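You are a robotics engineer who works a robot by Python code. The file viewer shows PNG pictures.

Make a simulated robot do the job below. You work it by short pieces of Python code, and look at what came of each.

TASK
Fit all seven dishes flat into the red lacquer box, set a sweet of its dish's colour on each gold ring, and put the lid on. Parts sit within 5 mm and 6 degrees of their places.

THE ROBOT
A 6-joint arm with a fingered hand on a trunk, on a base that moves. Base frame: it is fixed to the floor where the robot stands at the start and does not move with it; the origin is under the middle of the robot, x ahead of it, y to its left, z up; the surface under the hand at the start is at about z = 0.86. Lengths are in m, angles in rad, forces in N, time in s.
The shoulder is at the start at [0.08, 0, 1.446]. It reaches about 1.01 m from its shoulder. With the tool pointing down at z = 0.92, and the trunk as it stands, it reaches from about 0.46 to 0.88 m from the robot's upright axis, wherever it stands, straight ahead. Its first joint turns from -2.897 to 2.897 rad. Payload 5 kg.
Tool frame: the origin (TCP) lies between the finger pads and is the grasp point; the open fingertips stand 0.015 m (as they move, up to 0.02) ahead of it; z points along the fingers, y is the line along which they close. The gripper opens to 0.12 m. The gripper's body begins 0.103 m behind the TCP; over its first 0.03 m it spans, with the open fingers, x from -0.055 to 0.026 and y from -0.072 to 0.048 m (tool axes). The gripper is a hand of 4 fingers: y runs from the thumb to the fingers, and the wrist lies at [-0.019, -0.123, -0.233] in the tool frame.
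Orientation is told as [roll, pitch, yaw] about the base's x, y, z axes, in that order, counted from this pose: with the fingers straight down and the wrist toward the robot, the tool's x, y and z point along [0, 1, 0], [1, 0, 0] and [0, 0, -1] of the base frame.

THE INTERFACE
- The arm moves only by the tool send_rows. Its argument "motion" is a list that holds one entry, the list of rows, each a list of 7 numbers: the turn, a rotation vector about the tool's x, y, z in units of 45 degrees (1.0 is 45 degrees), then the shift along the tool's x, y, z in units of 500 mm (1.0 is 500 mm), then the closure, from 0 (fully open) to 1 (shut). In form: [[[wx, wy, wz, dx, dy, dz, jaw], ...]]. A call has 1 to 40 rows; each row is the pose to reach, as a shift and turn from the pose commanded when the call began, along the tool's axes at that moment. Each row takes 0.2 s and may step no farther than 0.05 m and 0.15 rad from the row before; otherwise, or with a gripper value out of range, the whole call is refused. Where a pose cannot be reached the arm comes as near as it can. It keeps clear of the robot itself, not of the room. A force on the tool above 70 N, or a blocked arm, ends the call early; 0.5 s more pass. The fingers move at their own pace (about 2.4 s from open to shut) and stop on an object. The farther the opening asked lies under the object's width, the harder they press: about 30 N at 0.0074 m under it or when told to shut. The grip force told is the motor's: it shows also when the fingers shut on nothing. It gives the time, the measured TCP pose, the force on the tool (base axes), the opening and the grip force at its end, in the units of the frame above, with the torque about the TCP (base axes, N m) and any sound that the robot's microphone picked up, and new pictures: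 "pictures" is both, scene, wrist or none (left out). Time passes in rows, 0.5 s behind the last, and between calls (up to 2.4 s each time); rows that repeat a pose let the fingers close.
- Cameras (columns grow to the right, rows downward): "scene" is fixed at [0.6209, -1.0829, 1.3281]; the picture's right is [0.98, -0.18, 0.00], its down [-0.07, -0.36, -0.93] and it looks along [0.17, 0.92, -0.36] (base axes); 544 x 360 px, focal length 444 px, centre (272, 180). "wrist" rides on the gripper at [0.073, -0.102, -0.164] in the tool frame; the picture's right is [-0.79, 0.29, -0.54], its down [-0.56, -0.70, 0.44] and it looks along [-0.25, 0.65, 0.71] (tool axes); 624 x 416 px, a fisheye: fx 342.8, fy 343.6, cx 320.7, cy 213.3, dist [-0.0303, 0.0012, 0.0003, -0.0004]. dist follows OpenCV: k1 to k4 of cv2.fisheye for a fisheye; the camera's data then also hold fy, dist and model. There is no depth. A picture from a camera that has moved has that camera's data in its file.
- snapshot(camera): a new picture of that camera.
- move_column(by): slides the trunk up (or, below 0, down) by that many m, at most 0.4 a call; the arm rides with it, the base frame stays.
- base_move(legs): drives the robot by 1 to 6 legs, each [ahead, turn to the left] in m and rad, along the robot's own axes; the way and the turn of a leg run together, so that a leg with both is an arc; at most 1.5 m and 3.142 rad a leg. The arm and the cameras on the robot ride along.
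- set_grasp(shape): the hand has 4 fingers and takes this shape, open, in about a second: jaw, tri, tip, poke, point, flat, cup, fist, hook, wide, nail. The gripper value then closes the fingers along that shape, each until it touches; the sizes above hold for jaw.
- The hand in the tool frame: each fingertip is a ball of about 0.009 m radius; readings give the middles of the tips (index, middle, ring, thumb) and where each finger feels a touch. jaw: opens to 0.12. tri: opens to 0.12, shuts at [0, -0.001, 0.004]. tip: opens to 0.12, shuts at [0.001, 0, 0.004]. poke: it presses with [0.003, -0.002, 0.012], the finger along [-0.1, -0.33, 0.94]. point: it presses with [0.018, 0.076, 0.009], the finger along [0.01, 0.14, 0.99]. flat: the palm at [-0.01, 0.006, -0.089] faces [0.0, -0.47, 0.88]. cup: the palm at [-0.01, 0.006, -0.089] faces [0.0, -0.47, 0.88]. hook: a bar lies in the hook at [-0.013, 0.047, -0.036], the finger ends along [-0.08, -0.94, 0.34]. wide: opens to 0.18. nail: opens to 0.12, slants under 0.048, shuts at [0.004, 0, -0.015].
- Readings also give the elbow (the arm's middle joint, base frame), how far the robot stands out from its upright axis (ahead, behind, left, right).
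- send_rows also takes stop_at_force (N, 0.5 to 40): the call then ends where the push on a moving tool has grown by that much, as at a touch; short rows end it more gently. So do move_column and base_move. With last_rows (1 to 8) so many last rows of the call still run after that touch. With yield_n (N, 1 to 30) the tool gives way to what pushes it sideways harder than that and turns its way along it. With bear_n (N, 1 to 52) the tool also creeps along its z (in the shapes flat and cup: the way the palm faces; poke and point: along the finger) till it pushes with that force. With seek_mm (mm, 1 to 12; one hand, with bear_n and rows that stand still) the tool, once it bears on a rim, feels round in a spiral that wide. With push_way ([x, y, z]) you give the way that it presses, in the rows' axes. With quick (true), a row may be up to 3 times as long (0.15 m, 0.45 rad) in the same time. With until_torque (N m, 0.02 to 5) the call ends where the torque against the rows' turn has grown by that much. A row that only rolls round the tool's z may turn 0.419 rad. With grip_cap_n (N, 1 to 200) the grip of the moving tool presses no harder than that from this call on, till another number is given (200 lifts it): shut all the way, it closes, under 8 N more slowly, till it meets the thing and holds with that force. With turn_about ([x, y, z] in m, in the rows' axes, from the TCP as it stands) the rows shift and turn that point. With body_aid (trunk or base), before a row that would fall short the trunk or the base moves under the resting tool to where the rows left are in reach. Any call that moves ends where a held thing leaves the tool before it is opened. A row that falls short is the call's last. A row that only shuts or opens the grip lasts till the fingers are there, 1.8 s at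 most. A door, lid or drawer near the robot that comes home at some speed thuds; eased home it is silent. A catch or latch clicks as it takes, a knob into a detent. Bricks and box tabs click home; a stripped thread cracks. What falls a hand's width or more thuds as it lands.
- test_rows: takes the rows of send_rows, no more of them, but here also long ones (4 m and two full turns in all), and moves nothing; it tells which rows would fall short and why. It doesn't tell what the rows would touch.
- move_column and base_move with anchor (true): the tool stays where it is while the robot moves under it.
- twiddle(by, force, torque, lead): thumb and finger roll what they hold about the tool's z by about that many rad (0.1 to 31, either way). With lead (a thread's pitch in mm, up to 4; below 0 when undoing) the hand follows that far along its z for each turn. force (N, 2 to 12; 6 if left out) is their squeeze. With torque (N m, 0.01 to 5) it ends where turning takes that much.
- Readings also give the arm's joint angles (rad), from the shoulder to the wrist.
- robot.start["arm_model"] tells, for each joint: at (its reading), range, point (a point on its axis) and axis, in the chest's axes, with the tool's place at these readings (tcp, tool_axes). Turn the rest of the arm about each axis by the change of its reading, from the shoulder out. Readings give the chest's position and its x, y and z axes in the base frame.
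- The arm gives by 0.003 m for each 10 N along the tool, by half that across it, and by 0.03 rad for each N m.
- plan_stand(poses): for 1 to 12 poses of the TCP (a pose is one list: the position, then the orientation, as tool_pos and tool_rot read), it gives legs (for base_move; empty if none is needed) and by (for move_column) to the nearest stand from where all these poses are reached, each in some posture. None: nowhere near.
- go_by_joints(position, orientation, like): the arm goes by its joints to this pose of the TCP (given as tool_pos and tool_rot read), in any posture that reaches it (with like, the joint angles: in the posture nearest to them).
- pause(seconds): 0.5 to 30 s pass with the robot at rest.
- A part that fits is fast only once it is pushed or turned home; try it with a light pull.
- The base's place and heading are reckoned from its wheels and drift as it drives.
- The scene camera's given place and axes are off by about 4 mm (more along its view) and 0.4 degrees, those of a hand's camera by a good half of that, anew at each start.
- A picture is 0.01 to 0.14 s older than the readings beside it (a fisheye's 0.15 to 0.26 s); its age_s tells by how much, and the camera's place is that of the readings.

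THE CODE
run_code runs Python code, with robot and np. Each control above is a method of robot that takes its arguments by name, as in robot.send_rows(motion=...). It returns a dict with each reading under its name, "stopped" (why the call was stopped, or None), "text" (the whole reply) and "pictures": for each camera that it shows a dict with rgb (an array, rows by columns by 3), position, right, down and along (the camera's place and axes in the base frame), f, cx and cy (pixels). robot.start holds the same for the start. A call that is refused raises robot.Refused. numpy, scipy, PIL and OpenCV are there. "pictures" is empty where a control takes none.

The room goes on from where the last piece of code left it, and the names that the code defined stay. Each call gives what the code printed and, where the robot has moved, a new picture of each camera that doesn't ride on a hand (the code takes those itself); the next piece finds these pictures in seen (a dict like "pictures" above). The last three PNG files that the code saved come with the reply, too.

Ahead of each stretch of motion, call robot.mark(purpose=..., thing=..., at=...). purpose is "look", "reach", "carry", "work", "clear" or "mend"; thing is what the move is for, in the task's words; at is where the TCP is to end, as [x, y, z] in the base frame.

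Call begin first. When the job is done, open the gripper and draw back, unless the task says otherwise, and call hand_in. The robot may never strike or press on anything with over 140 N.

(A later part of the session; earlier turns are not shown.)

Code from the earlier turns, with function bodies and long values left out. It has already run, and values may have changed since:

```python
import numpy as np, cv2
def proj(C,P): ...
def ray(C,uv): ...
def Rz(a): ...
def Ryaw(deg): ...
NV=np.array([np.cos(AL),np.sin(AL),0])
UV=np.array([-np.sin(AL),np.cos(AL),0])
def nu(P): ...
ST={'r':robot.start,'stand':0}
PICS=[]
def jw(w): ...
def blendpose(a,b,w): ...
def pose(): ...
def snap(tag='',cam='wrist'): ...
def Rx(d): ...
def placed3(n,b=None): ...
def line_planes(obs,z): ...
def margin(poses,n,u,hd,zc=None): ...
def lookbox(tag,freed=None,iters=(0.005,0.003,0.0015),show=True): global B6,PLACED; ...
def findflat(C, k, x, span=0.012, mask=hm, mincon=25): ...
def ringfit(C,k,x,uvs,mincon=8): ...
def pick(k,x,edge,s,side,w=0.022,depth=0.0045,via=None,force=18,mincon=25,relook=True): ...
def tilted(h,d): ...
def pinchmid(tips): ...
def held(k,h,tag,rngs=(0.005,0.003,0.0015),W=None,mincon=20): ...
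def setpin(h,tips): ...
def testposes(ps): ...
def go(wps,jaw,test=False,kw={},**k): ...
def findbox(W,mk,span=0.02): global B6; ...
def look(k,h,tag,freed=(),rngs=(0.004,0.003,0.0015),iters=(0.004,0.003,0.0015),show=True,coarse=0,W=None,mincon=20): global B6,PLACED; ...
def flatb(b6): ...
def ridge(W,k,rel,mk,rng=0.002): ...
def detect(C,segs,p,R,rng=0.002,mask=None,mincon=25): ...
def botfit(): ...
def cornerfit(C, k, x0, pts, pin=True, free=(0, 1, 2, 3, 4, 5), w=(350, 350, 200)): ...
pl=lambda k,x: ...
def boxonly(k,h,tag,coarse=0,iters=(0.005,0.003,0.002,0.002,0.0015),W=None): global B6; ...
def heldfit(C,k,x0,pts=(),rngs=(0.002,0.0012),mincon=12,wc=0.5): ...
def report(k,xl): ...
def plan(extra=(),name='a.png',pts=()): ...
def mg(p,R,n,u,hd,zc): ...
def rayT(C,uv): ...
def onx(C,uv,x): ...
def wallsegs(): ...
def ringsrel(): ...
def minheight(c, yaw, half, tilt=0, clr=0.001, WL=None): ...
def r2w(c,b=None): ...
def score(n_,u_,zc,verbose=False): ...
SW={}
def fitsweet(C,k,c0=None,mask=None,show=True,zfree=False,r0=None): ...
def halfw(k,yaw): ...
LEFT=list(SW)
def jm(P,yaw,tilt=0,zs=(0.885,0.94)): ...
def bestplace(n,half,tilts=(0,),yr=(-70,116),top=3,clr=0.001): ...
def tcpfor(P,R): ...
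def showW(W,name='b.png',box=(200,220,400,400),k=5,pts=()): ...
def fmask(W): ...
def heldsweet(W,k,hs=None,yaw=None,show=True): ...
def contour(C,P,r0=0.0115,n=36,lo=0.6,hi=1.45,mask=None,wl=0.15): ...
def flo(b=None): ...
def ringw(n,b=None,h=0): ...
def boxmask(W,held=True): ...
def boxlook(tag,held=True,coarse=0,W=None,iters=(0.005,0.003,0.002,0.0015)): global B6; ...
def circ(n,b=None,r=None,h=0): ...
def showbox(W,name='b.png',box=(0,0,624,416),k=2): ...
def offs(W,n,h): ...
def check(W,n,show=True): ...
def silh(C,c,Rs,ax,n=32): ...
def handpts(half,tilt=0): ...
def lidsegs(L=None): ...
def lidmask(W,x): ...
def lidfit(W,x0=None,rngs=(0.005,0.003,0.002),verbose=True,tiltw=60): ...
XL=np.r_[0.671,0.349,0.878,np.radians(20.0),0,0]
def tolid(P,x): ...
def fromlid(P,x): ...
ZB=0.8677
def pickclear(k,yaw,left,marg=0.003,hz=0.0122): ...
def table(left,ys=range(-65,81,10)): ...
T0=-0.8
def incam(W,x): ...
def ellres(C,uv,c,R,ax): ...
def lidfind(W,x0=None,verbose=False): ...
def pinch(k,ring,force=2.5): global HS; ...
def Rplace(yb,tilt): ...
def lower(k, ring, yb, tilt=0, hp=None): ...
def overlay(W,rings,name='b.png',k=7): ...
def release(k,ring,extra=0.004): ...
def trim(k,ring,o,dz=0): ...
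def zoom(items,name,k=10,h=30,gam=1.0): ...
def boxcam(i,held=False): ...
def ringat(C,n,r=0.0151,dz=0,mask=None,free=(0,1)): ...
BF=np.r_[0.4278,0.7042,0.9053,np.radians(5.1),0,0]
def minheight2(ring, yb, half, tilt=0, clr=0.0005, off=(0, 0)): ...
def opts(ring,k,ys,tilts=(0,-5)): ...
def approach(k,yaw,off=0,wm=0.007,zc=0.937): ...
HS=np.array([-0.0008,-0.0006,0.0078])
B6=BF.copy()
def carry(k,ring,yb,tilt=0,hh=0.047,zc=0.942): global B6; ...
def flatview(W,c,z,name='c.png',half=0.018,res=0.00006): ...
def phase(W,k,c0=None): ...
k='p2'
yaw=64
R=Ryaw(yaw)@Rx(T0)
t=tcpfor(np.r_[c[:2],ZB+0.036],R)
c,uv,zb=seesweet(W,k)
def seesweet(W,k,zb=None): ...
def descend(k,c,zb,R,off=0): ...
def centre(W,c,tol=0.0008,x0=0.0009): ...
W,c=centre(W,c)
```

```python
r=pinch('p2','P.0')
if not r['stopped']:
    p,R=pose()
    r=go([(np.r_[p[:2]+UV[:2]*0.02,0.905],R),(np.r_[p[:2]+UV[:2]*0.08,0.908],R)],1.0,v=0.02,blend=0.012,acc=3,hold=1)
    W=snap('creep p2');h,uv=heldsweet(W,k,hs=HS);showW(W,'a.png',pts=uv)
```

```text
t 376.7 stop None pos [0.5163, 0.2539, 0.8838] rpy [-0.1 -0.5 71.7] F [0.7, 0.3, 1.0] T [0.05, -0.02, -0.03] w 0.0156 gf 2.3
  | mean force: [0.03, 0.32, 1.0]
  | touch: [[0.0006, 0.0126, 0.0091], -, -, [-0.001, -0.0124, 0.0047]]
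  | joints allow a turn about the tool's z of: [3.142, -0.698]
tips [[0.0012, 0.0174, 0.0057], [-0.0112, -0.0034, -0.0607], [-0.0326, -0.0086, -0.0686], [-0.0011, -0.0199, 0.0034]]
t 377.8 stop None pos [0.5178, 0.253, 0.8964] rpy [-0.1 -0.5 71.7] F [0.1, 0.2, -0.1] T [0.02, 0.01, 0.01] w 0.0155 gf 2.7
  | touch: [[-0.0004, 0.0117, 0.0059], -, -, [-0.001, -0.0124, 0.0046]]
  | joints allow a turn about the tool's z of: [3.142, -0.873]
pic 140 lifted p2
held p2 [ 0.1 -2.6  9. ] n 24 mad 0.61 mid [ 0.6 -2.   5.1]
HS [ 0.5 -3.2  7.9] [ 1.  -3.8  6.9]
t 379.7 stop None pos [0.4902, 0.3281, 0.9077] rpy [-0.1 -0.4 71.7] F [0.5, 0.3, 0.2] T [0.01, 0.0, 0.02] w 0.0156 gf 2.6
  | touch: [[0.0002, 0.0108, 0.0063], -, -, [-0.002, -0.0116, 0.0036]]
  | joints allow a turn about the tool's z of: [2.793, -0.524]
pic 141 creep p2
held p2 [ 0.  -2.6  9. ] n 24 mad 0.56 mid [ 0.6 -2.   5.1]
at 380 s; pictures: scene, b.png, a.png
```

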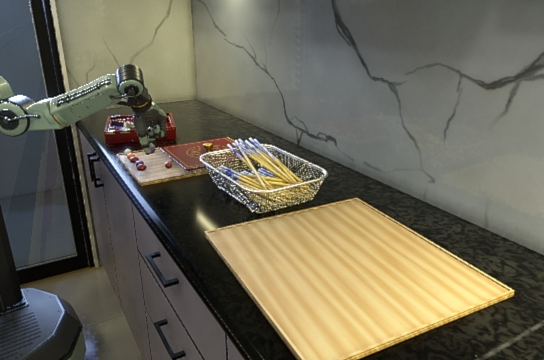

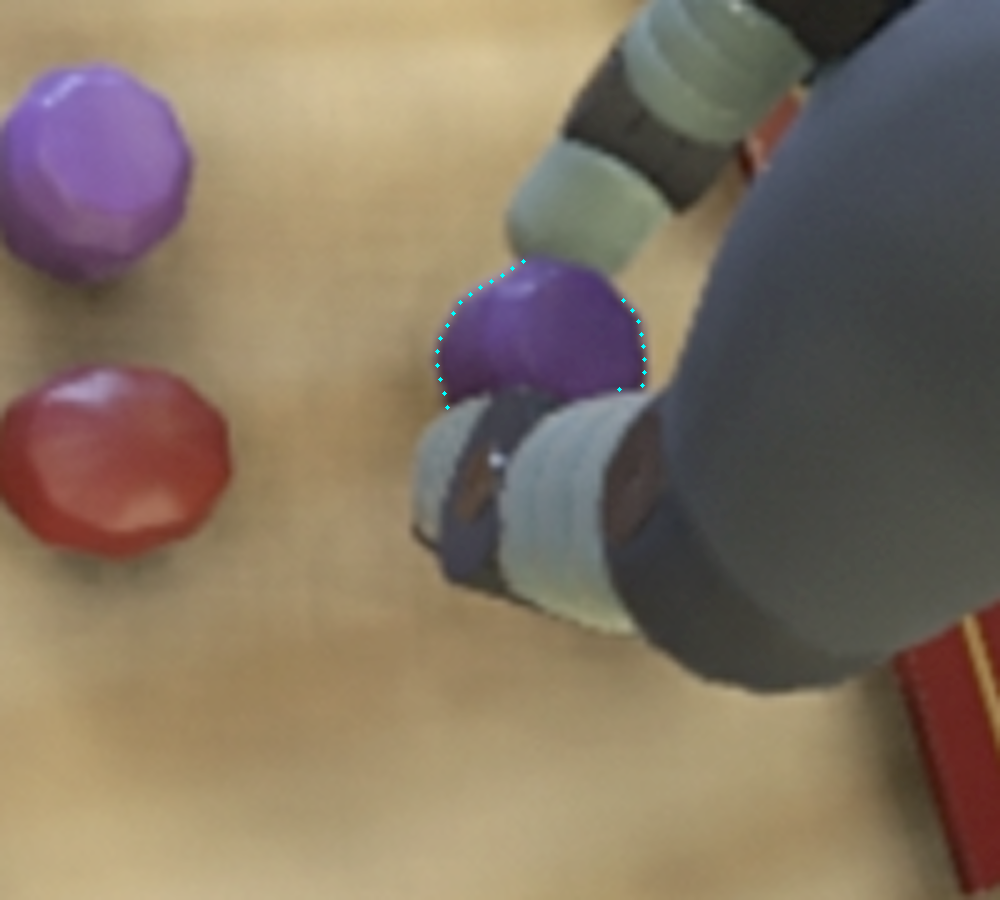

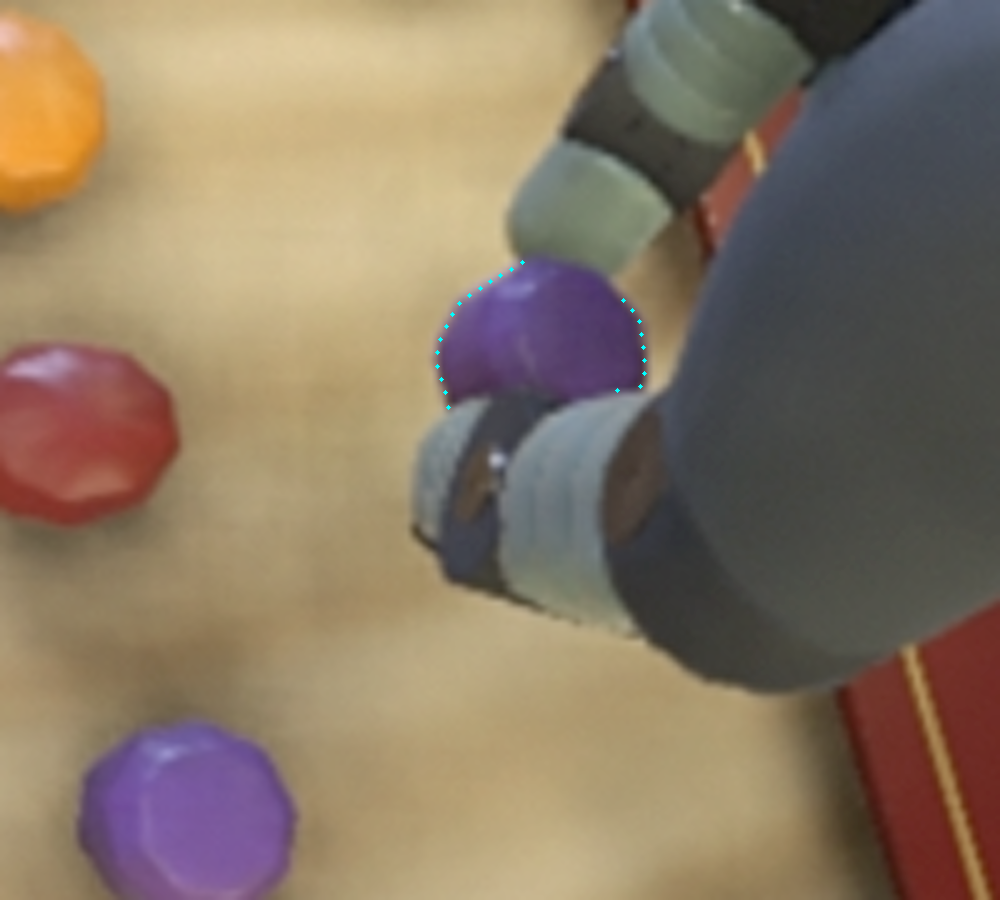

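```python
HS=np.array([0.0004,-0.0026,0.0078]);ring='P.0'
W=carry(k,ring,111.5,tilt=-3.5,zc=0.938);W,o=lower(k,ring,111.5,tilt=-3.5,hp=0.0165)
```

```text
t 383.8 stop None pos [0.3315, 0.7547, 0.9249] rpy [-1.000e-01 -4.300e+00  1.165e+02] F [-0.3, -0.2, 0.1] T [-0.01, 0.04, 0.03] w 0.0167 gf 2.2
  | mean force: [0.1, 0.28, 0.04]
  | touch: [[-0.0004, 0.0104, 0.0065], -, -, [-0.0016, -0.0119, 0.0037]]
  | joints allow a turn about the tool's z of: [2.793, -0.873]
pic 142 over P.0
box [0.4276 0.7024 0.9059] [ 5.14 -0.37 -0.13]
t 385.8 stop None pos [0.3323, 0.7539, 0.8913] rpy [ 1.000e-01 -4.300e+00  1.165e+02] F [0.4, 0.0, -0.2] T [0.0, 0.0, 0.02] w 0.0167 gf 2.5
  | touch: [[0.0005, 0.0102, 0.0059], -, -, [-0.0004, -0.0126, 0.0046]]
  | joints allow a turn about the tool's z of: [3.142, -0.698]
pic 143 down P.0
box [0.4273 0.7018 0.9036] [ 5.16 -0.54 -0.26]
offset [ 0.6  0.8 15.3] drop 6.5
at 386 s; pictures: scene, a.png, b.png
```

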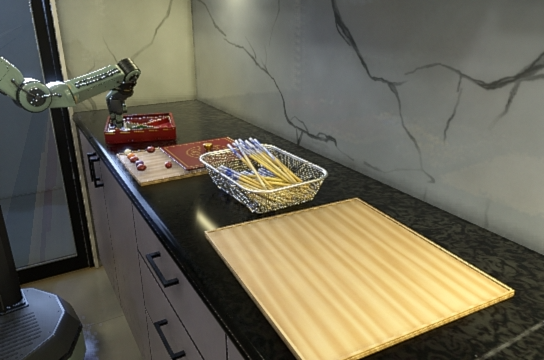

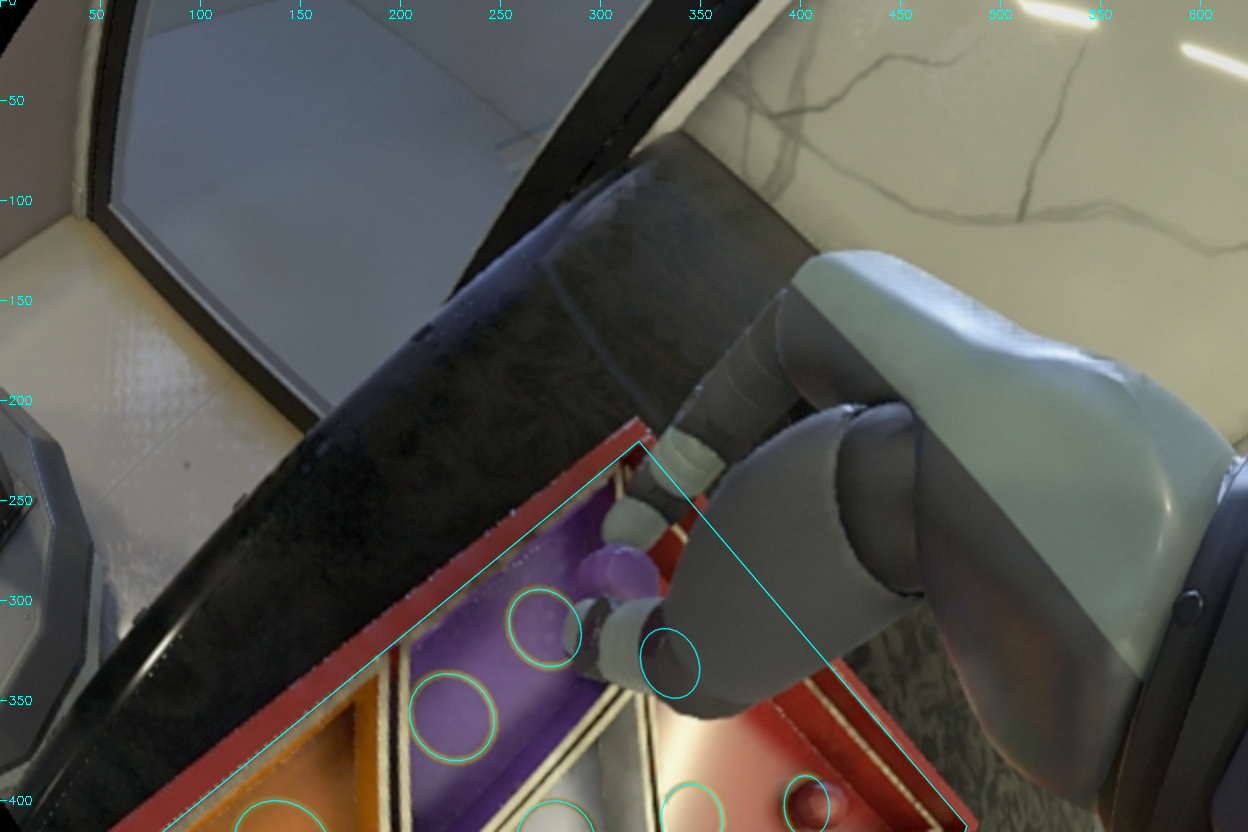

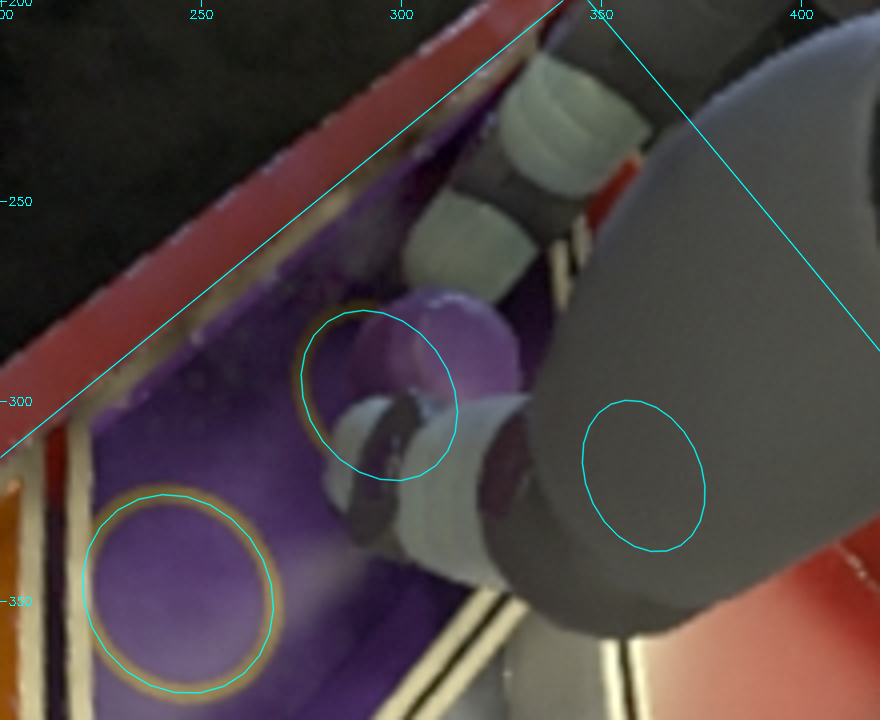

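```python
W=release(k,ring)
k='r5'
for i in (111,127,128,105,92,97):
    try: print(i,phase(PICS[i],k))
    except Exception as e: pass
W,c,zb,R=approach(k,19,off=-0.0035,wm=0.0065)
print(nu(c),nu(W['tp']+W['tR']@W['tips'][0]))
```

```text
t 387.2 stop None pos [0.3325, 0.7541, 0.8917] rpy [-1.000e-01 -4.300e+00  1.165e+02] F [0.0, 0.8, -0.1] T [0.02, -0.02, -0.02] w 0.0283 gf 0.0
  | mean force: [-0.07, -0.3, -0.28]
  | joints allow a turn about the tool's z of: [3.142, -0.698]
tips [[0.0008, 0.0229, 0.0051], [-0.0108, -0.0044, -0.0567], [-0.0332, -0.0085, -0.0659], [0.0003, -0.0239, 0.0042]]
pic 144 released P.0
box [0.4271 0.7016 0.9054] [ 5.14 -0.54 -0.17]
111 None
127 (120, [(8, 0.08, 9.1), (9, 0.12, 13.6), (10, 0.08, 32.9), (12, 0.01, 19.4)])
128 (120, [(8, 0.07, 7.4), (9, 0.1, 15.4), (10, 0.09, 30.9), (12, 0.06, 17.6)])
105 None
92 (120, [(8, 0.11, 2.1), (9, 0.1, 16.8), (10, 0.15, 1.1), (12, 0.03, 2.8)])
97 (120, [(8, 0.11, 0.7), (9, 0.1, 13.2), (10, 0.1, 0.8), (12, 0.04, 16.1)])
t 391.7 stop None pos [0.5451, 0.2413, 0.9117] rpy [ 0.2 -1.  19.1] F [0.1, -0.1, -1.0] T [0.0, -0.02, 0.0] w 0.0284 gf 0.1
  | joints allow a turn about the tool's z of: [2.618, -1.396]
pic 145 low r5
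r5 lid n 132 board z 0.8677 at [0.5439 0.2404 0.8747] pred [0.5422 0.2423] n 24 in tool [-0.8 -0.9 36.3]
[0.5931099  0.0429846  0.87466616] [0.61641097 0.04430841 0.90631105]
at 392 s; pictures: scene, c.png, a.png
```

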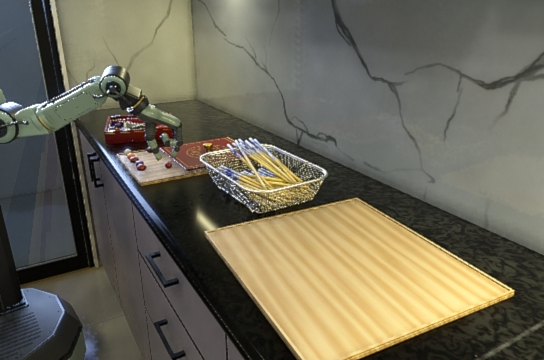

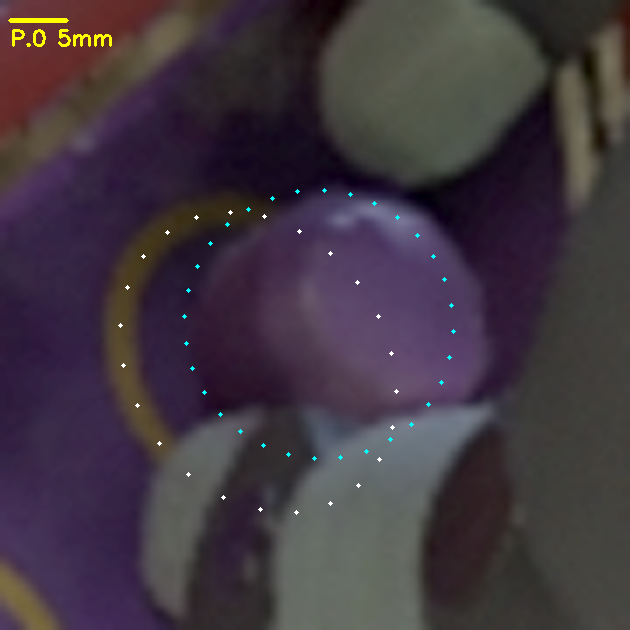

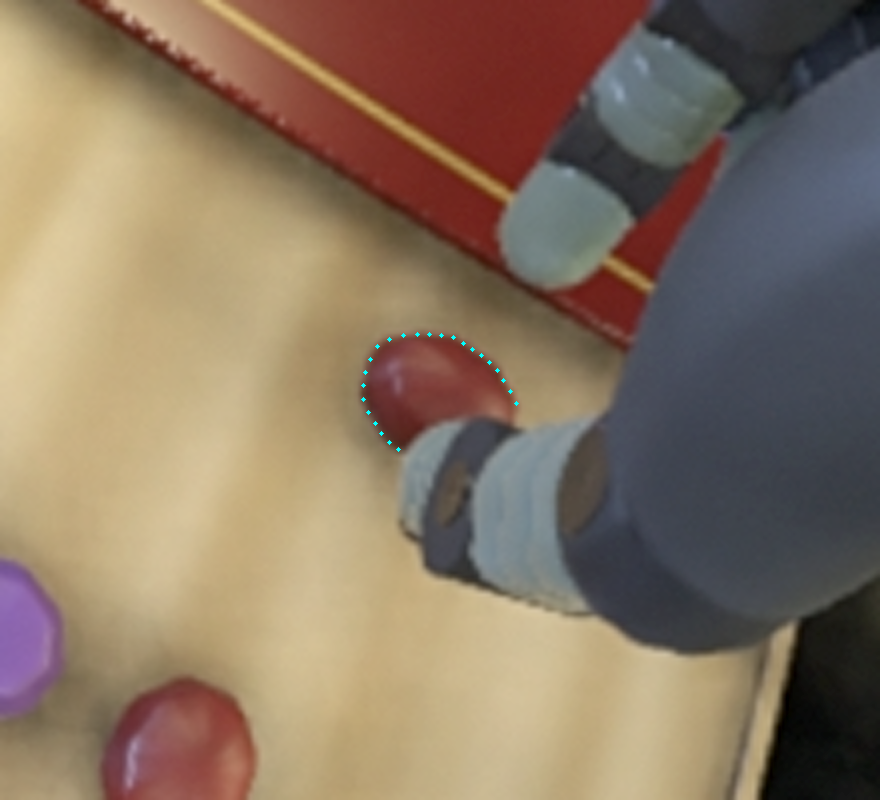

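```python
W,c=descend(k,c-R[:,0]*0.001,zb,R,off=-0.0035)
```

```text
t 393.8 stop stopped in row 8: the force on the tool changed by as much as was asked; the commanded pose now lies on the row's line, as far along as the tool got pos [0.5423, 0.2386, 0.8843] rpy [-0.3 -0.7 19.3] F [0.0, -0.2, 0.5] T [-0.03, 0.05, -0.01] w 0.0291 gf 0.1
  | touch: [-, -, -, [0.0044, -0.0286, 0.0159]]
  | joints allow a turn about the tool's z of: [2.618, -1.396]
  | stopped in row 8: the force on the tool changed by as much as was asked; the commanded pose now lies on the row's line, as far along as the tool got
pic 146 down r5
r5 lid n 133 board z 0.8688 at [0.5423 0.2396 0.8758] pred [0.5431 0.2424] n 28 in tool [0.7 0.4 8.5]
tcp over board 0.0155 [[0.0008, 0.0229, 0.0051], [0.0003, -0.0239, 0.0042]]
at 394 s; pictures: scene, b.png
```

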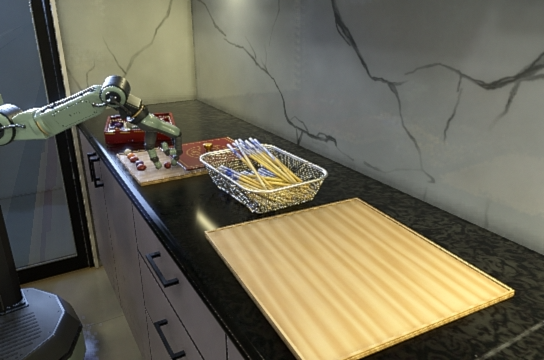

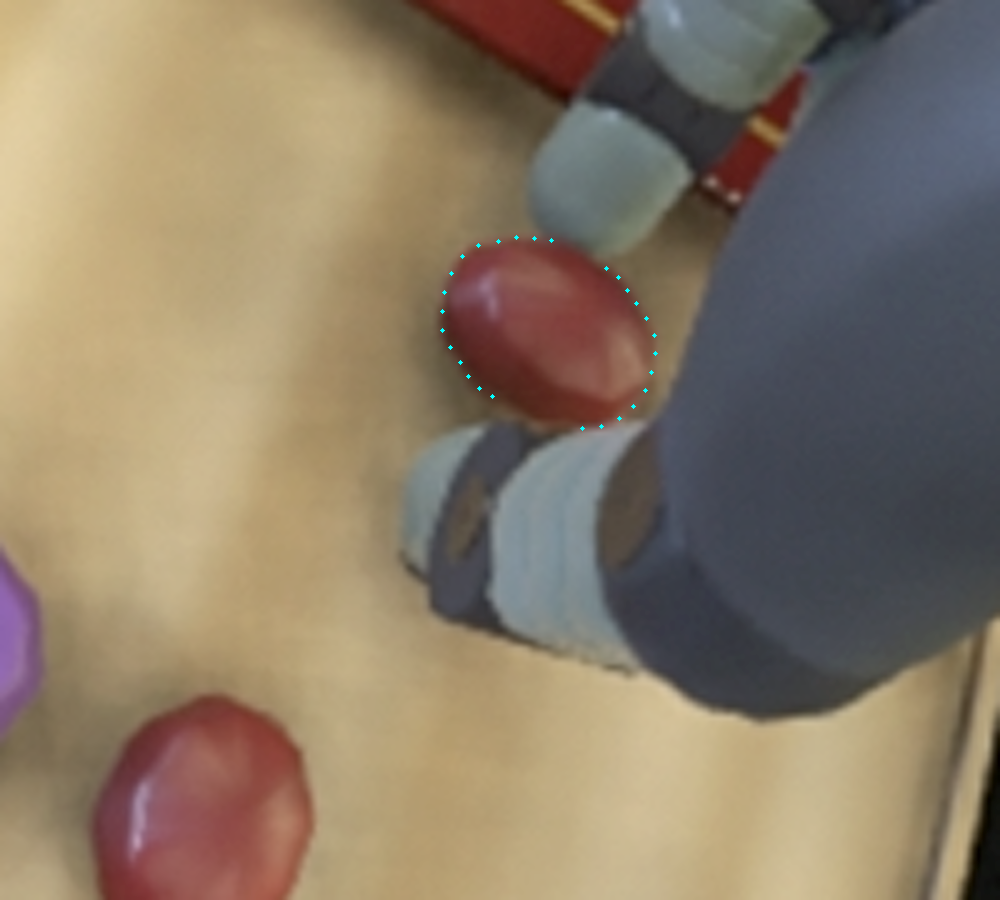

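```python
def carry(k,ring,yb,tilt=0,hh=0.047,zc=0.940):
    global B6
    B6=BF.copy();Rp=Rplace(yb,tilt);hv=ringw(ring,BF,hh)-Rp@HS;p,R=pose()
    a,b=nu(p)[1],nu(hv)[1];w=[]
    at=lambda u,z:(np.r_[(p+(hv-p)*(u-a)/(b-a))[:2],z],blendpose((p,R),(hv,Rp),float(np.clip((u-a)/(b-a),0,1))**1.3)[1])
    w.append((np.r_[p[:2],0.917],R))
    if a<0.17: w.append(at(0.21,0.919))
    w+=[at(max(0.305,a+0.06),zc),(np.r_[hv[:2],max(zc,hv[2]+0.012)],Rp),(hv,Rp)]
    r=go(w,1.0,v=0.04,wr=0.12,blend=0.03,acc=5,hold=2)
    if r['stopped']: raise RuntimeError(r['stopped'])
    W=boxlook('over '+ring);showbox(W,'a.png');return W
r=pinch('r5','B.1')
opts('B.1',k,np.arange(-9,10,3.0),tilts=(0,3));opts('B.1',k,np.arange(80,101,4.0),tilts=(0,-4))
```

```text
t 395.1 stop None pos [0.5424, 0.2385, 0.8846] rpy [-0.3 -0.9 19.1] F [-0.8, -0.2, 1.2] T [0.0, 0.02, 0.01] w 0.0162 gf 2.5
  | mean force: [-0.21, -0.17, 1.08]
  | touch: [[0.0016, 0.0116, 0.0073], -, -, [0.0004, -0.0126, 0.0085]]
  | joints allow a turn about the tool's z of: [2.618, -1.396]
tips [[0.0019, 0.018, 0.0052], [-0.0113, -0.0039, -0.0603], [-0.0332, -0.007, -0.0698], [0.0004, -0.0178, 0.0044]]
t 396.3 stop None pos [0.5437, 0.2393, 0.8981] rpy [-0.3 -0.9 19.1] F [0.2, -0.3, -1.0] T [0.02, -0.05, 0.01] w 0.0161 gf 2.4
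  | touch: [[0.0008, 0.0119, 0.0069], -, -, [-0.0012, -0.0115, 0.007]]
  | joints allow a turn about the tool's z of: [2.618, -1.396]
pic 147 lifted r5
held r5 [-0.1  0.4 12.1] n 23 mad 0.23 mid [0.6 0.5 4.9]
HS [ 0.6 -0.6 10.4] [ 1.3 -1.6  8.7]
B.1 tilt 0 [(-9.0, 21, 24, 0.49), (-6.0, 20, 23, 0.51), (-3.0, 19, 22, 0.52), (0.0, 18, 21, 0.54), (3.0, 20, 23, 0.55), (6.0, 21, 24, 0.56), (9.0, 22, 25, 0.58)]
B.1 tilt 3 [(-9.0, 19, 22, 0.46), (-6.0, 18, 21, 0.47), (-3.0, 17, 20, 0.49), (0.0, 16, 20, 0.5), (3.0, 18, 21, 0.51), (6.0, 19, 22, 0.53), (9.0, 20, 23, 0.54)]
B.1 tilt 0 [(80.0, 21, 24, 0.49), (84.0, 20, 23, 0.47), (88.0, 21, 23, 0.45), (92.0, 23, 25, 0.44), (96.0, 24, 26, 0.42), (100.0, 25, 27, 0.41)]
B.1 tilt -4 [(80.0, 23, 26, 0.52), (84.0, 22, 25, 0.5), (88.0, 21, 24, 0.48), (92.0, 20, 22, 0.46), (96.0, 22, 24, 0.44), (100.0, 23, 25, 0.42)]
at 396 s; pictures: scene, b.png
```

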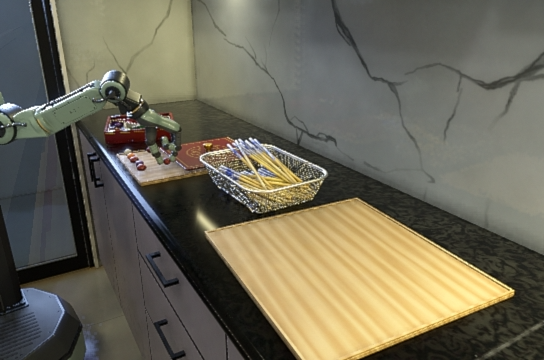

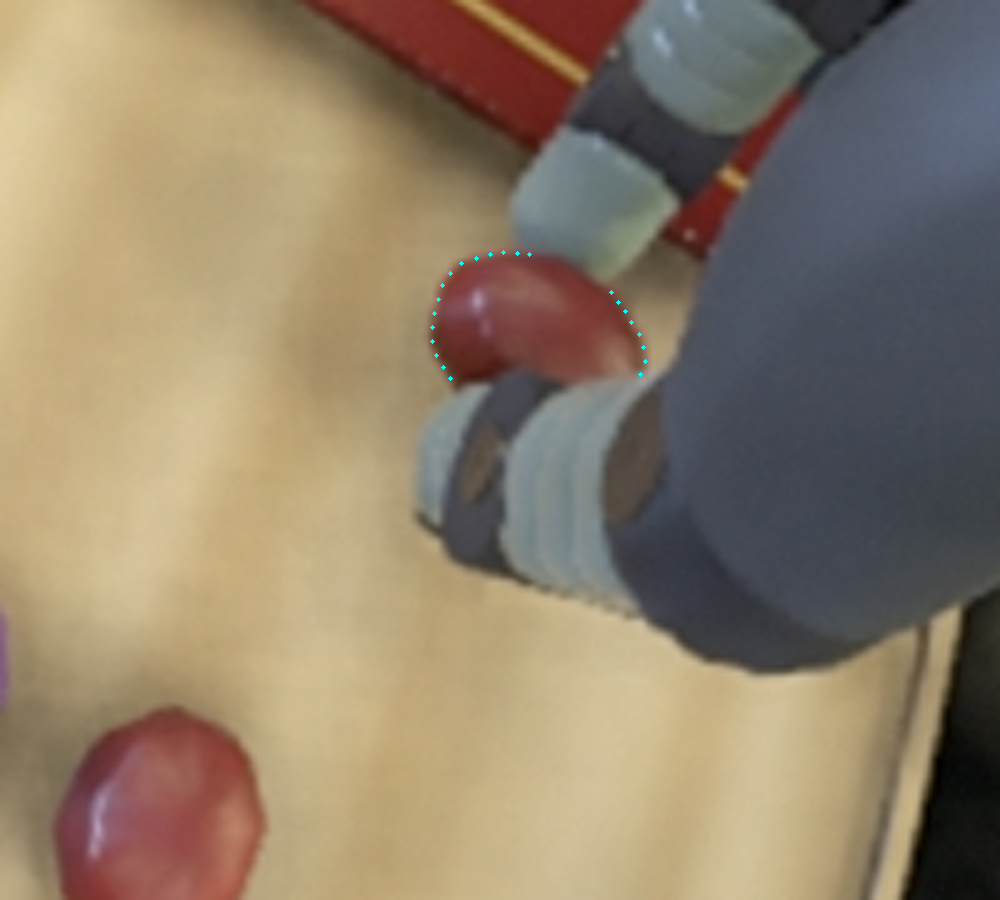

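```python
HS=np.array([0.0007,-0.0004,0.0095]);ring='B.1'
W=carry(k,ring,-1,tilt=2);W,o=lower(k,ring,-1,tilt=2,hp=0.0212)
```

```text
t 400.4 stop None pos [0.4728, 0.7064, 0.9269] rpy [0.1 1.  4.3] F [0.2, 0.1, 0.7] T [0.03, -0.02, -0.02] w 0.0161 gf 2.0
  | mean force: [0.03, 0.25, -0.24]
  | touch: [[0.0009, 0.0108, 0.0073], -, -, [-0.0015, -0.011, 0.0074]]
  | joints allow a turn about the tool's z of: [1.047, -1.92]
pic 148 over B.1
box [0.4273 0.7037 0.9042] [5.1  0.03 0.01]
t 402.3 stop None pos [0.4722, 0.7053, 0.893] rpy [-0.2  1.3  3.9] F [0.0, 0.1, -0.4] T [0.01, 0.01, -0.02] w 0.0161 gf 2.6
  | touch: [[0.0011, 0.0122, 0.0074], -, -, [-0.0006, -0.0108, 0.0071]]
  | joints allow a turn about the tool's z of: [1.047, -1.745]
pic 149 down B.1
box [0.4285 0.705  0.9029] [ 5.31 -0.02  0.12]
offset [-1.5 -1.4 16.4] drop 9.4
at 402 s; pictures: scene, a.png, b.png
```

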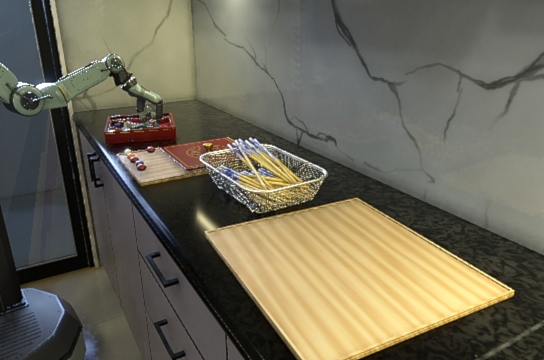

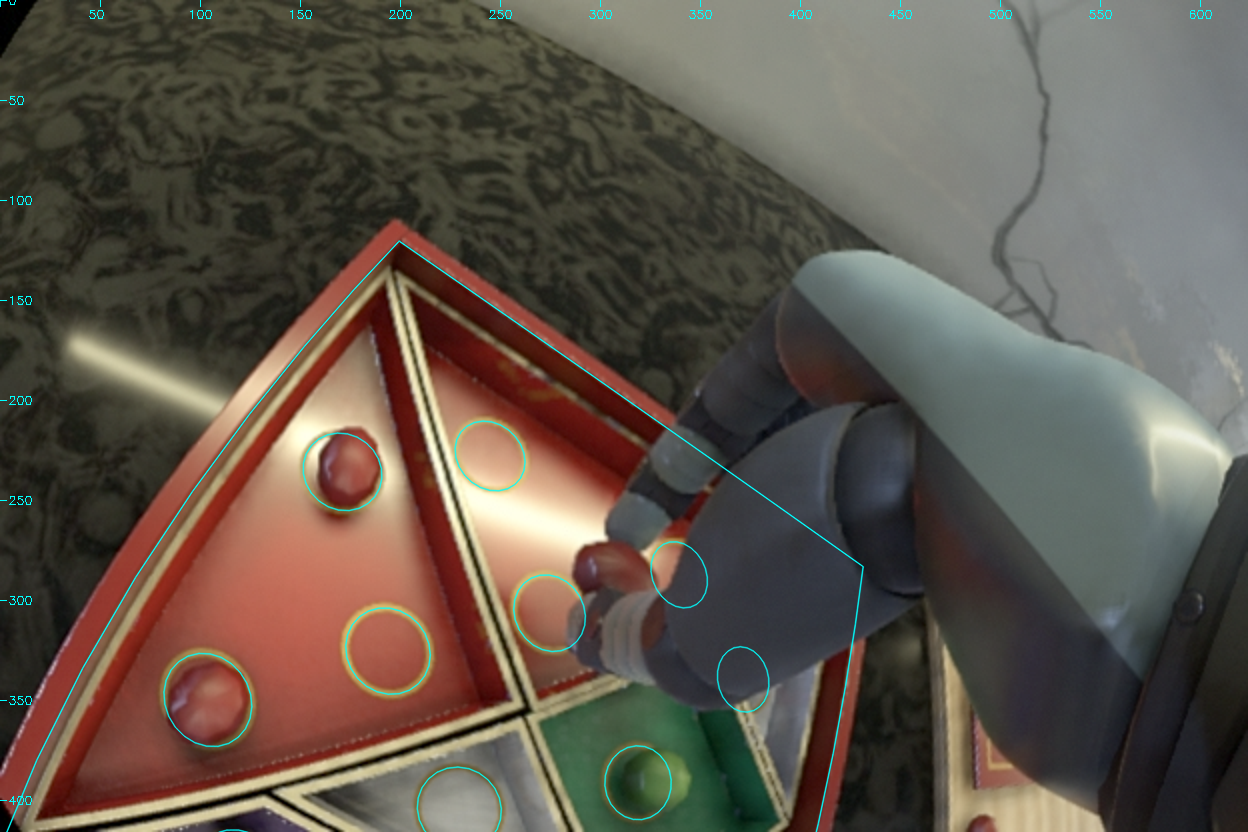

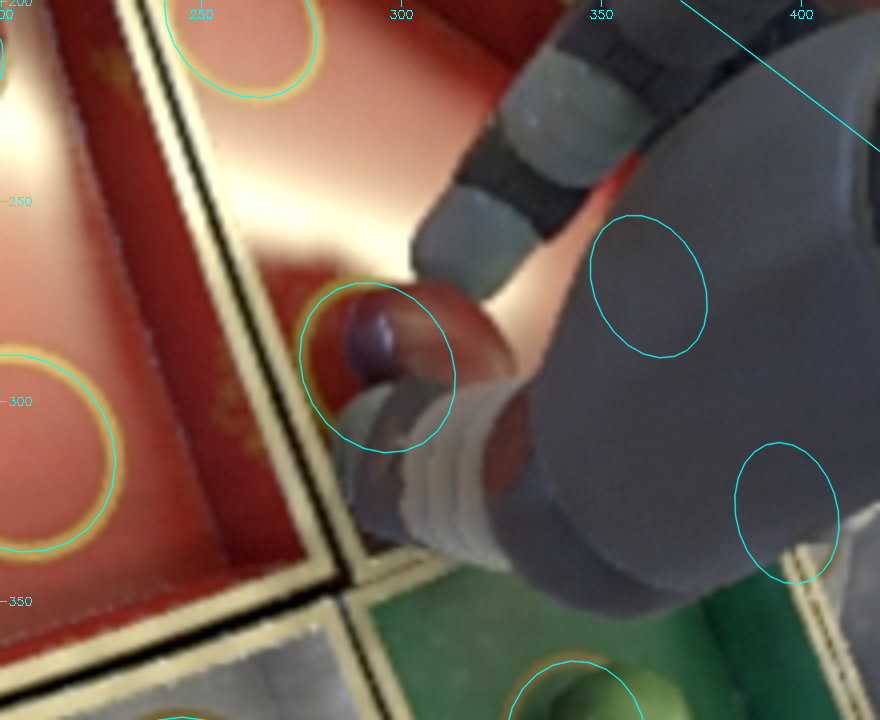

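```python
W,o=trim(k,ring,o-[0.5,0,0])
W=release(k,ring)
table(LEFT)
```

```text
t 403.0 stop None pos [0.4715, 0.7073, 0.8939] rpy [-0.2  1.1  3.9] F [-1.0, 0.0, 0.5] T [0.02, -0.01, -0.03] w 0.0161 gf 2.0
  | touch: [[0.0016, 0.0126, 0.0065], -, -, [-0.001, -0.0109, 0.0069]]
  | joints allow a turn about the tool's z of: [1.047, -1.745]
pic 150 trim B.1
box [0.4292 0.7053 0.9047] [ 5.2  -0.11  0.11]
offset [-0.7 -0.1 14.9] drop 5.9
t 404.5 stop None pos [0.4736, 0.7068, 0.8932] rpy [-0.1  1.1  3.9] F [2.6, -1.2, 0.8] T [-0.01, 0.03, 0.0] w 0.0266 gf 0.0
  | mean force: [0.93, -0.63, 0.06]
  | touch: [-, -, -, [0.004, -0.0331, 0.001]]
  | joints allow a turn about the tool's z of: [1.047, -1.745]
tips [[0.0008, 0.0224, 0.006], [-0.011, -0.0042, -0.0614], [-0.0332, -0.007, -0.0698], [-0.0002, -0.0234, 0.0027]]
pic 151 released B.1
box [0.4281 0.7049 0.9053] [ 5.26 -0.22  0.4 ]
         [-65, -55, -45, -35, -25, -15, -5, 5, 15, 25, 35, 45, 55, 65, 75]
w1  0    [-4, -1, -1, -1, -1, -1, 0, -1, -1, -1, -1, 0, -1, -2, -2] [0.518 0.227]
o1  0    [-7, -4, -1, 4, 4, 2, 0, -1, -1, -1, -1, 0, 2, 4, 3] [0.518 0.182]
r1  20   [-5, -3, 0, 3, 4, 1, -1, -1, -1, -1, -1, -1, 1, 4, 1] [0.518 0.143]
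p1  0    [-9, -6, -2, 2, 6, 5, 3, 2, 2, 2, 3, 3, 5, 2, -2] [0.522 0.095]
r2  20   [-8, -5, -2, 2, 4, 1, -1, -1, -1, -1, -1, -1, 1, 0, -5] [0.519 0.06 ]
r3  14   [-1, -1, -1, -1, -1, -3, -5, -6, -6, -6, -5, -4, -1, 0, -1] [0.593 0.221]
at 405 s; pictures: scene, c.png
```

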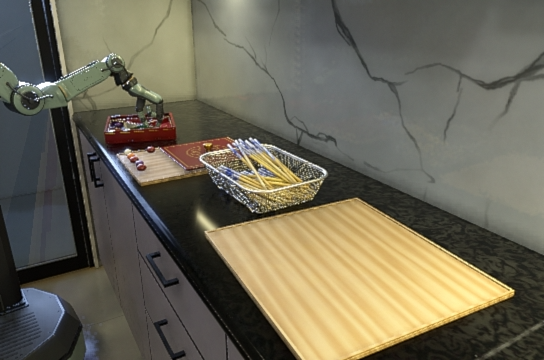

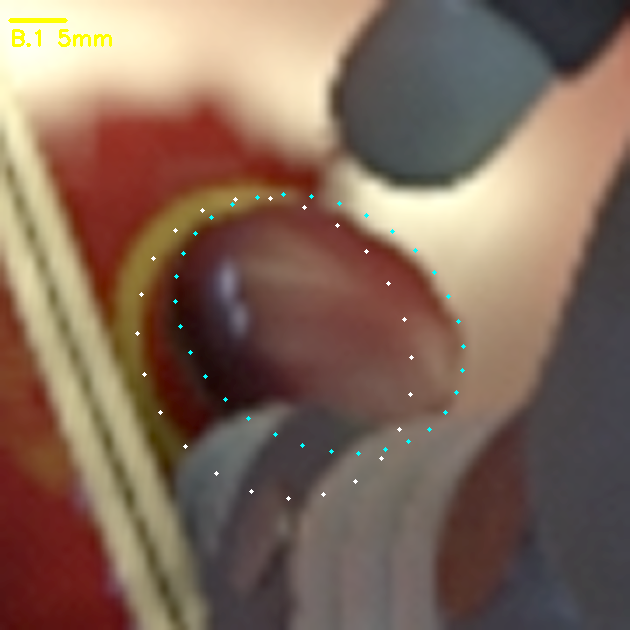

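```python
k='p1'
W,c,zb,R=approach(k,54)
print(phase(W,k,c));flatview(W,c,zb+0.016)
W,c=descend(k,c,zb,R)
W,c=centre(W,c)
```

```text
t 408.3 stop None pos [0.4617, 0.2659, 0.9089] rpy [ 0.3 -0.8 54. ] F [-0.9, 0.7, -0.2] T [-0.01, 0.03, -0.02] w 0.0284 gf 0.0
  | joints allow a turn about the tool's z of: [2.443, -0.524]
pic 152 low p1
p1 lid n 0 board z 0.8677 at [0.4555 0.2634 0.8765] pred [0.4595 0.265 ] n 25 in tool [ 3.  -6.2 32.2]
(84, [(8, 0.08, 12.5), (9, 0.11, 6.1), (10, 0.15, 16.7), (12, 0.02, 16.2)])
t 410.4 stop stopped in row 7: the force on the tool changed by as much as was asked; the commanded pose now lies on the row's line, as far along as the tool got pos [0.4576, 0.2649, 0.8835] rpy [ 0.3 -0.8 54. ] F [0.0, 0.0, 0.7] T [-0.02, 0.02, 0.01] w 0.0294 gf 0.1
  | touch: [-, -, -, [0.0039, -0.0319, 0.0115]]
  | joints allow a turn about the tool's z of: [2.443, -0.698]
  | stopped in row 7: the force on the tool changed by as much as was asked; the commanded pose now lies on the row's line, as far along as the tool got
pic 153 down p1
p1 lid n 0 board z 0.8679 at [0.4573 0.2643 0.8767] pred [0.4555 0.2634] n 30 in tool [ 0.1 -1.   7. ]
tcp over board 0.0158 [[0.0015, 0.0241, 0.0043], [0.0002, -0.0246, 0.003]]
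at 410 s; pictures: scene, a.png, c.png, b.png
```

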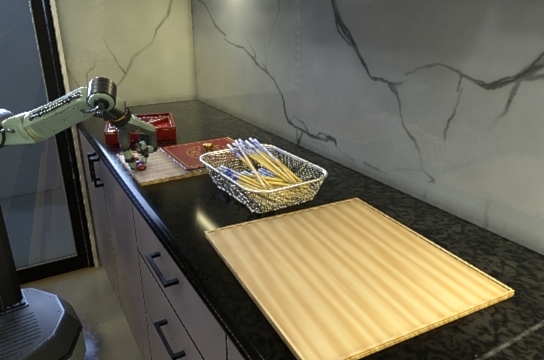

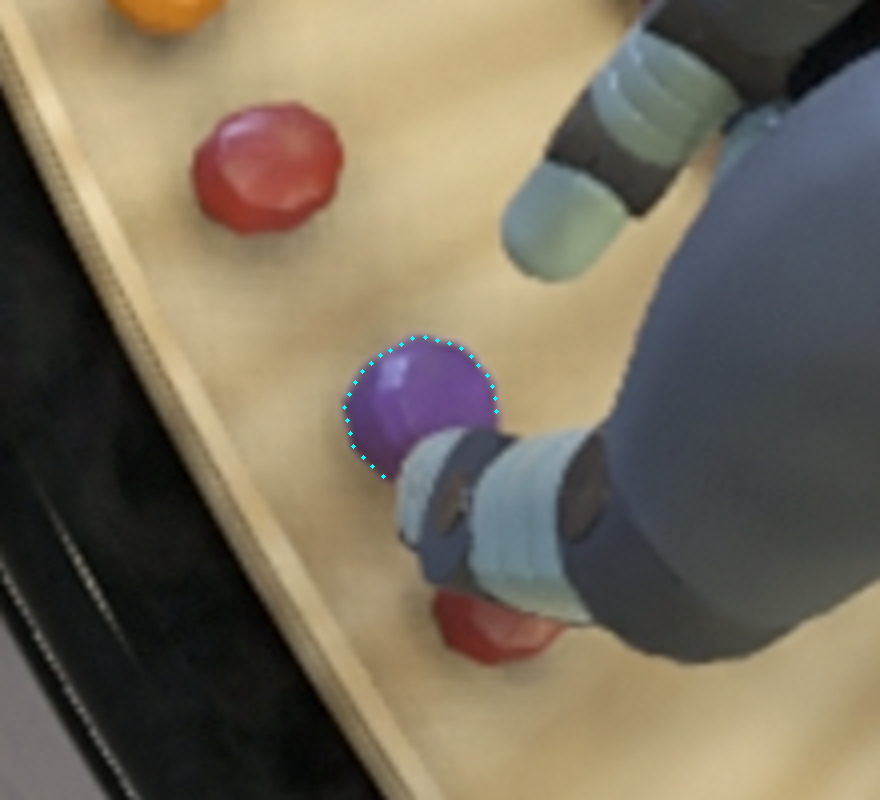

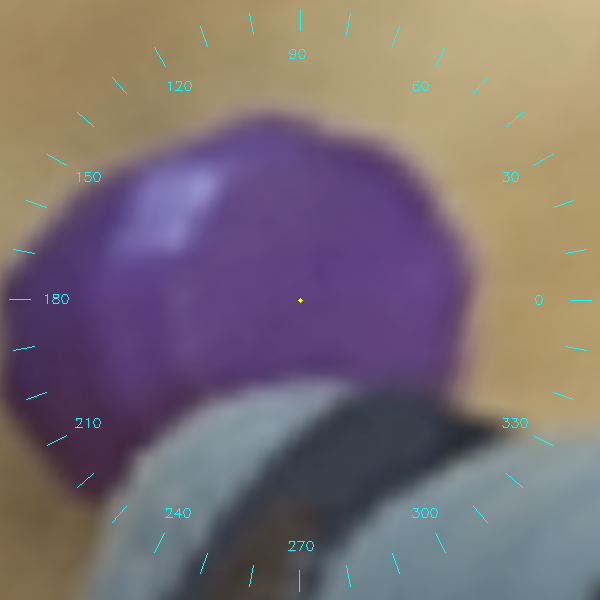

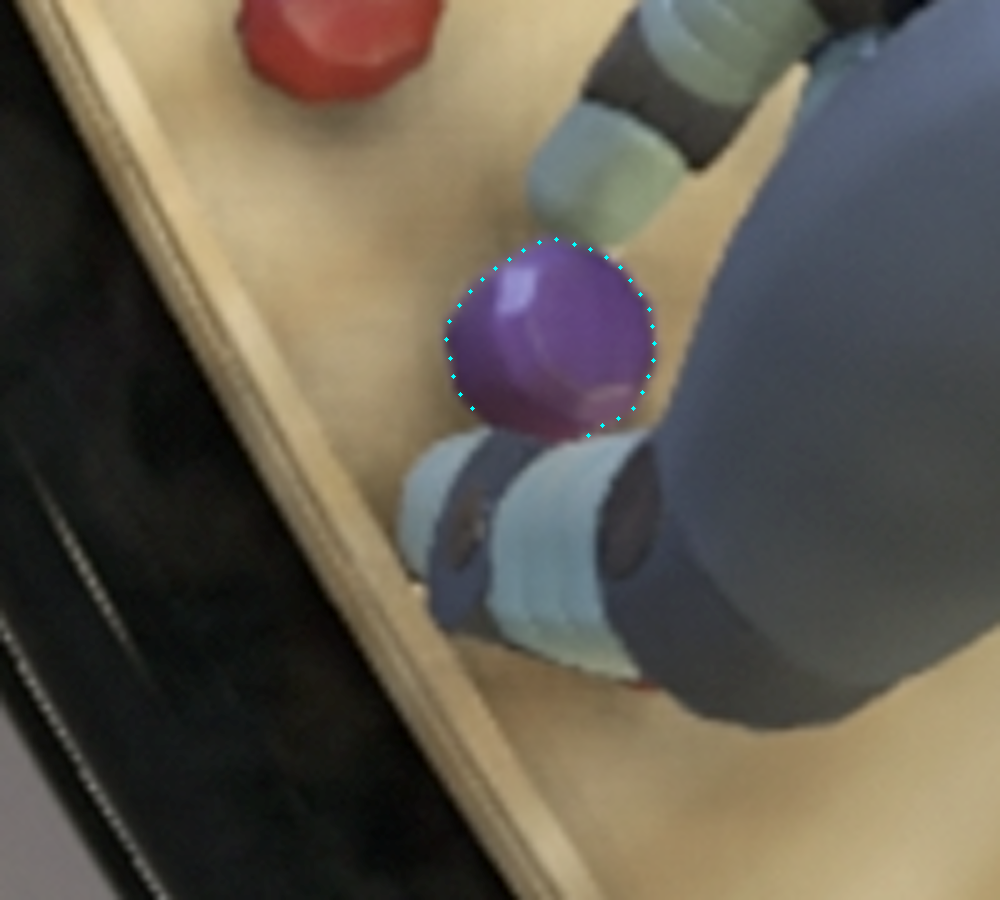

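```python
r=pinch('p1','P.1')
opts('P.1',k,np.arange(105,121,2.0),tilts=(0,-2,3))
```

```text
t 411.1 stop None pos [0.4564, 0.2647, 0.8848] rpy [ 0.2 -0.9 53.9] F [0.8, 0.7, 2.2] T [0.05, 0.0, 0.01] w 0.0124 gf 2.4
  | mean force: [-0.3, 0.18, 1.36]
  | touch: [[0.0008, 0.0124, 0.0096], -, -, [-0.0023, -0.0129, 0.0053]]
  | joints allow a turn about the tool's z of: [2.443, -0.698]
tips [[0.0022, 0.0166, 0.006], [-0.0125, -0.0054, -0.0548], [-0.0327, -0.0088, -0.0653], [-0.0003, -0.0209, 0.0046]]
t 412.2 stop None pos [0.457, 0.2651, 0.898] rpy [ 0.2 -0.8 53.9] F [0.4, 0.3, 0.0] T [-0.03, 0.0, 0.0] w 0.0195 gf 2.4
  | touch: [[-0.0001, 0.0102, 0.0044], -, -, [-0.0024, -0.0128, 0.0041]]
  | joints allow a turn about the tool's z of: [2.443, -0.698]
pic 154 lifted p1
held p1 [-0.8 -2.8  8.8] n 25 mad 0.53 mid [ 1.4 -2.5  4.6]
HS [-0.4 -3.3  7.9] [-0.  -3.9  6.9]
P.1 tilt 0 [(105.0, 21, 24, 0.18), (107.0, 20, 23, 0.16), (109.0, 18, 21, 0.15), (111.0, 16, 19, 0.14), (113.0, 14, 17, 0.12), (115.0, 15, 20, 0.11), (117.0, 19, 23, 0.1), (119.0, 22, 26, 0.09)]
P.1 tilt -2 [(105.0, 22, 25, 0.19), (107.0, 21, 24, 0.17), (109.0, 19, 22, 0.16), (111.0, 17, 20, 0.15), (113.0, 15, 18, 0.13), (115.0, 13, 17, 0.12), (117.0, 17, 20, 0.11), (119.0, 20, 24, 0.09)]
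P.1 tilt 3 [(105.0, 20, 23, 0.16), (107.0, 18, 21, 0.14), (109.0, 16, 19, 0.13), (111.0, 14, 17, 0.12), (113.0, 15, 18, 0.11), (115.0, 18, 23, 0.1), (117.0, 22, 26, 0.09), (119.0, 24, 29, 0.07)]
at 412 s; pictures: scene, b.png
```

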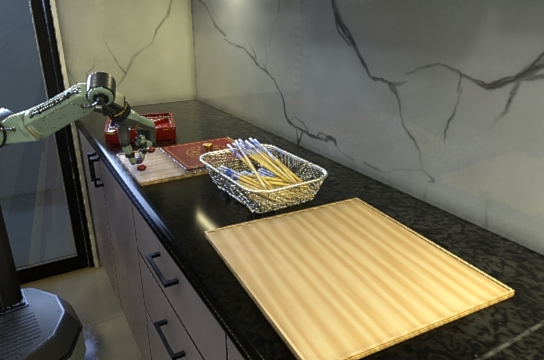

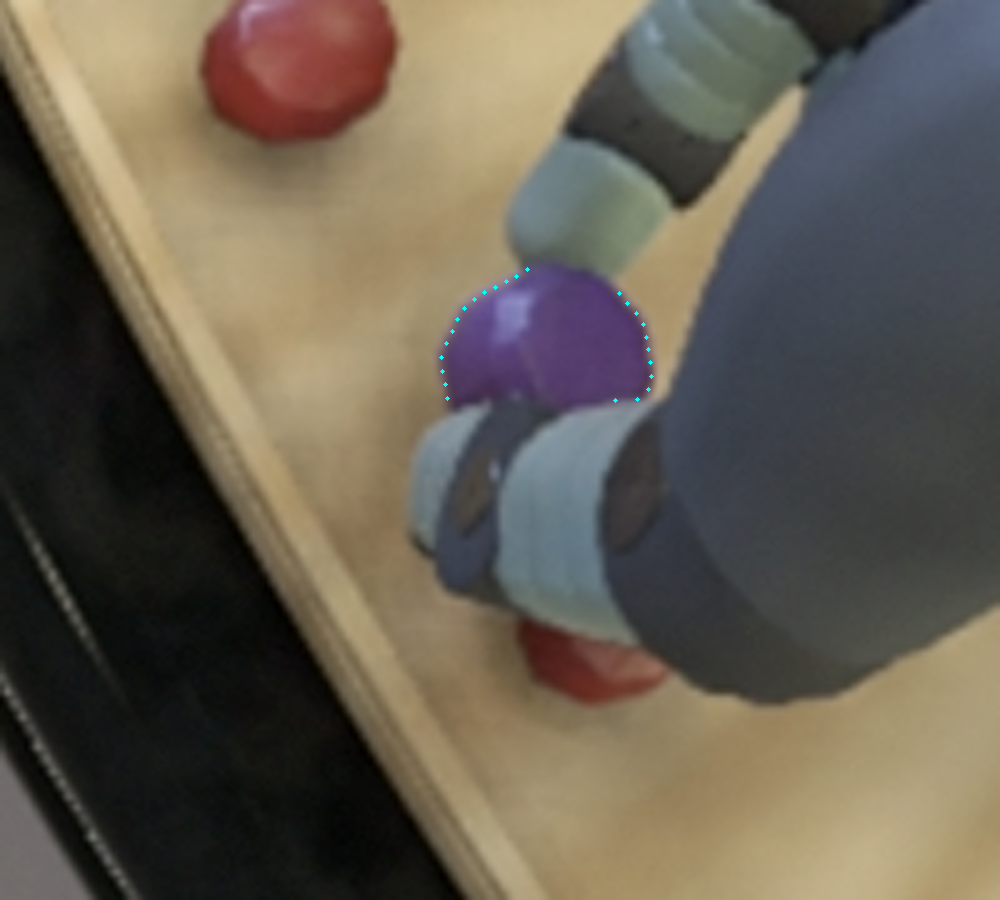

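```python
p,R=pose()
r=go([(np.r_[p[:2]+NV[:2]*0.015,0.906],R),(np.r_[p[:2]+NV[:2]*0.04+UV[:2]*0.05,0.909],R)],1.0,v=0.02,blend=0.012,acc=3,hold=1)
W=snap('creep p1');h,uv=heldsweet(W,k,hs=HS);showW(W,'a.png',pts=uv)
```

```text
t 413.9 stop None pos [0.4774, 0.3253, 0.9091] rpy [ 0.2 -0.8 53.9] F [-0.5, 0.0, 0.3] T [0.03, 0.0, 0.01] w 0.0195 gf 2.1
  | touch: [[0.0001, 0.0098, 0.0047], -, -, [-0.0011, -0.0135, 0.0046]]
  | joints allow a turn about the tool's z of: [2.443, -0.698]
pic 155 creep p1
held p1 [-0.9 -2.8  8.9] n 25 mad 0.57 mid [ 1.4 -2.5  4.6]
at 414 s; pictures: scene, a.png
```

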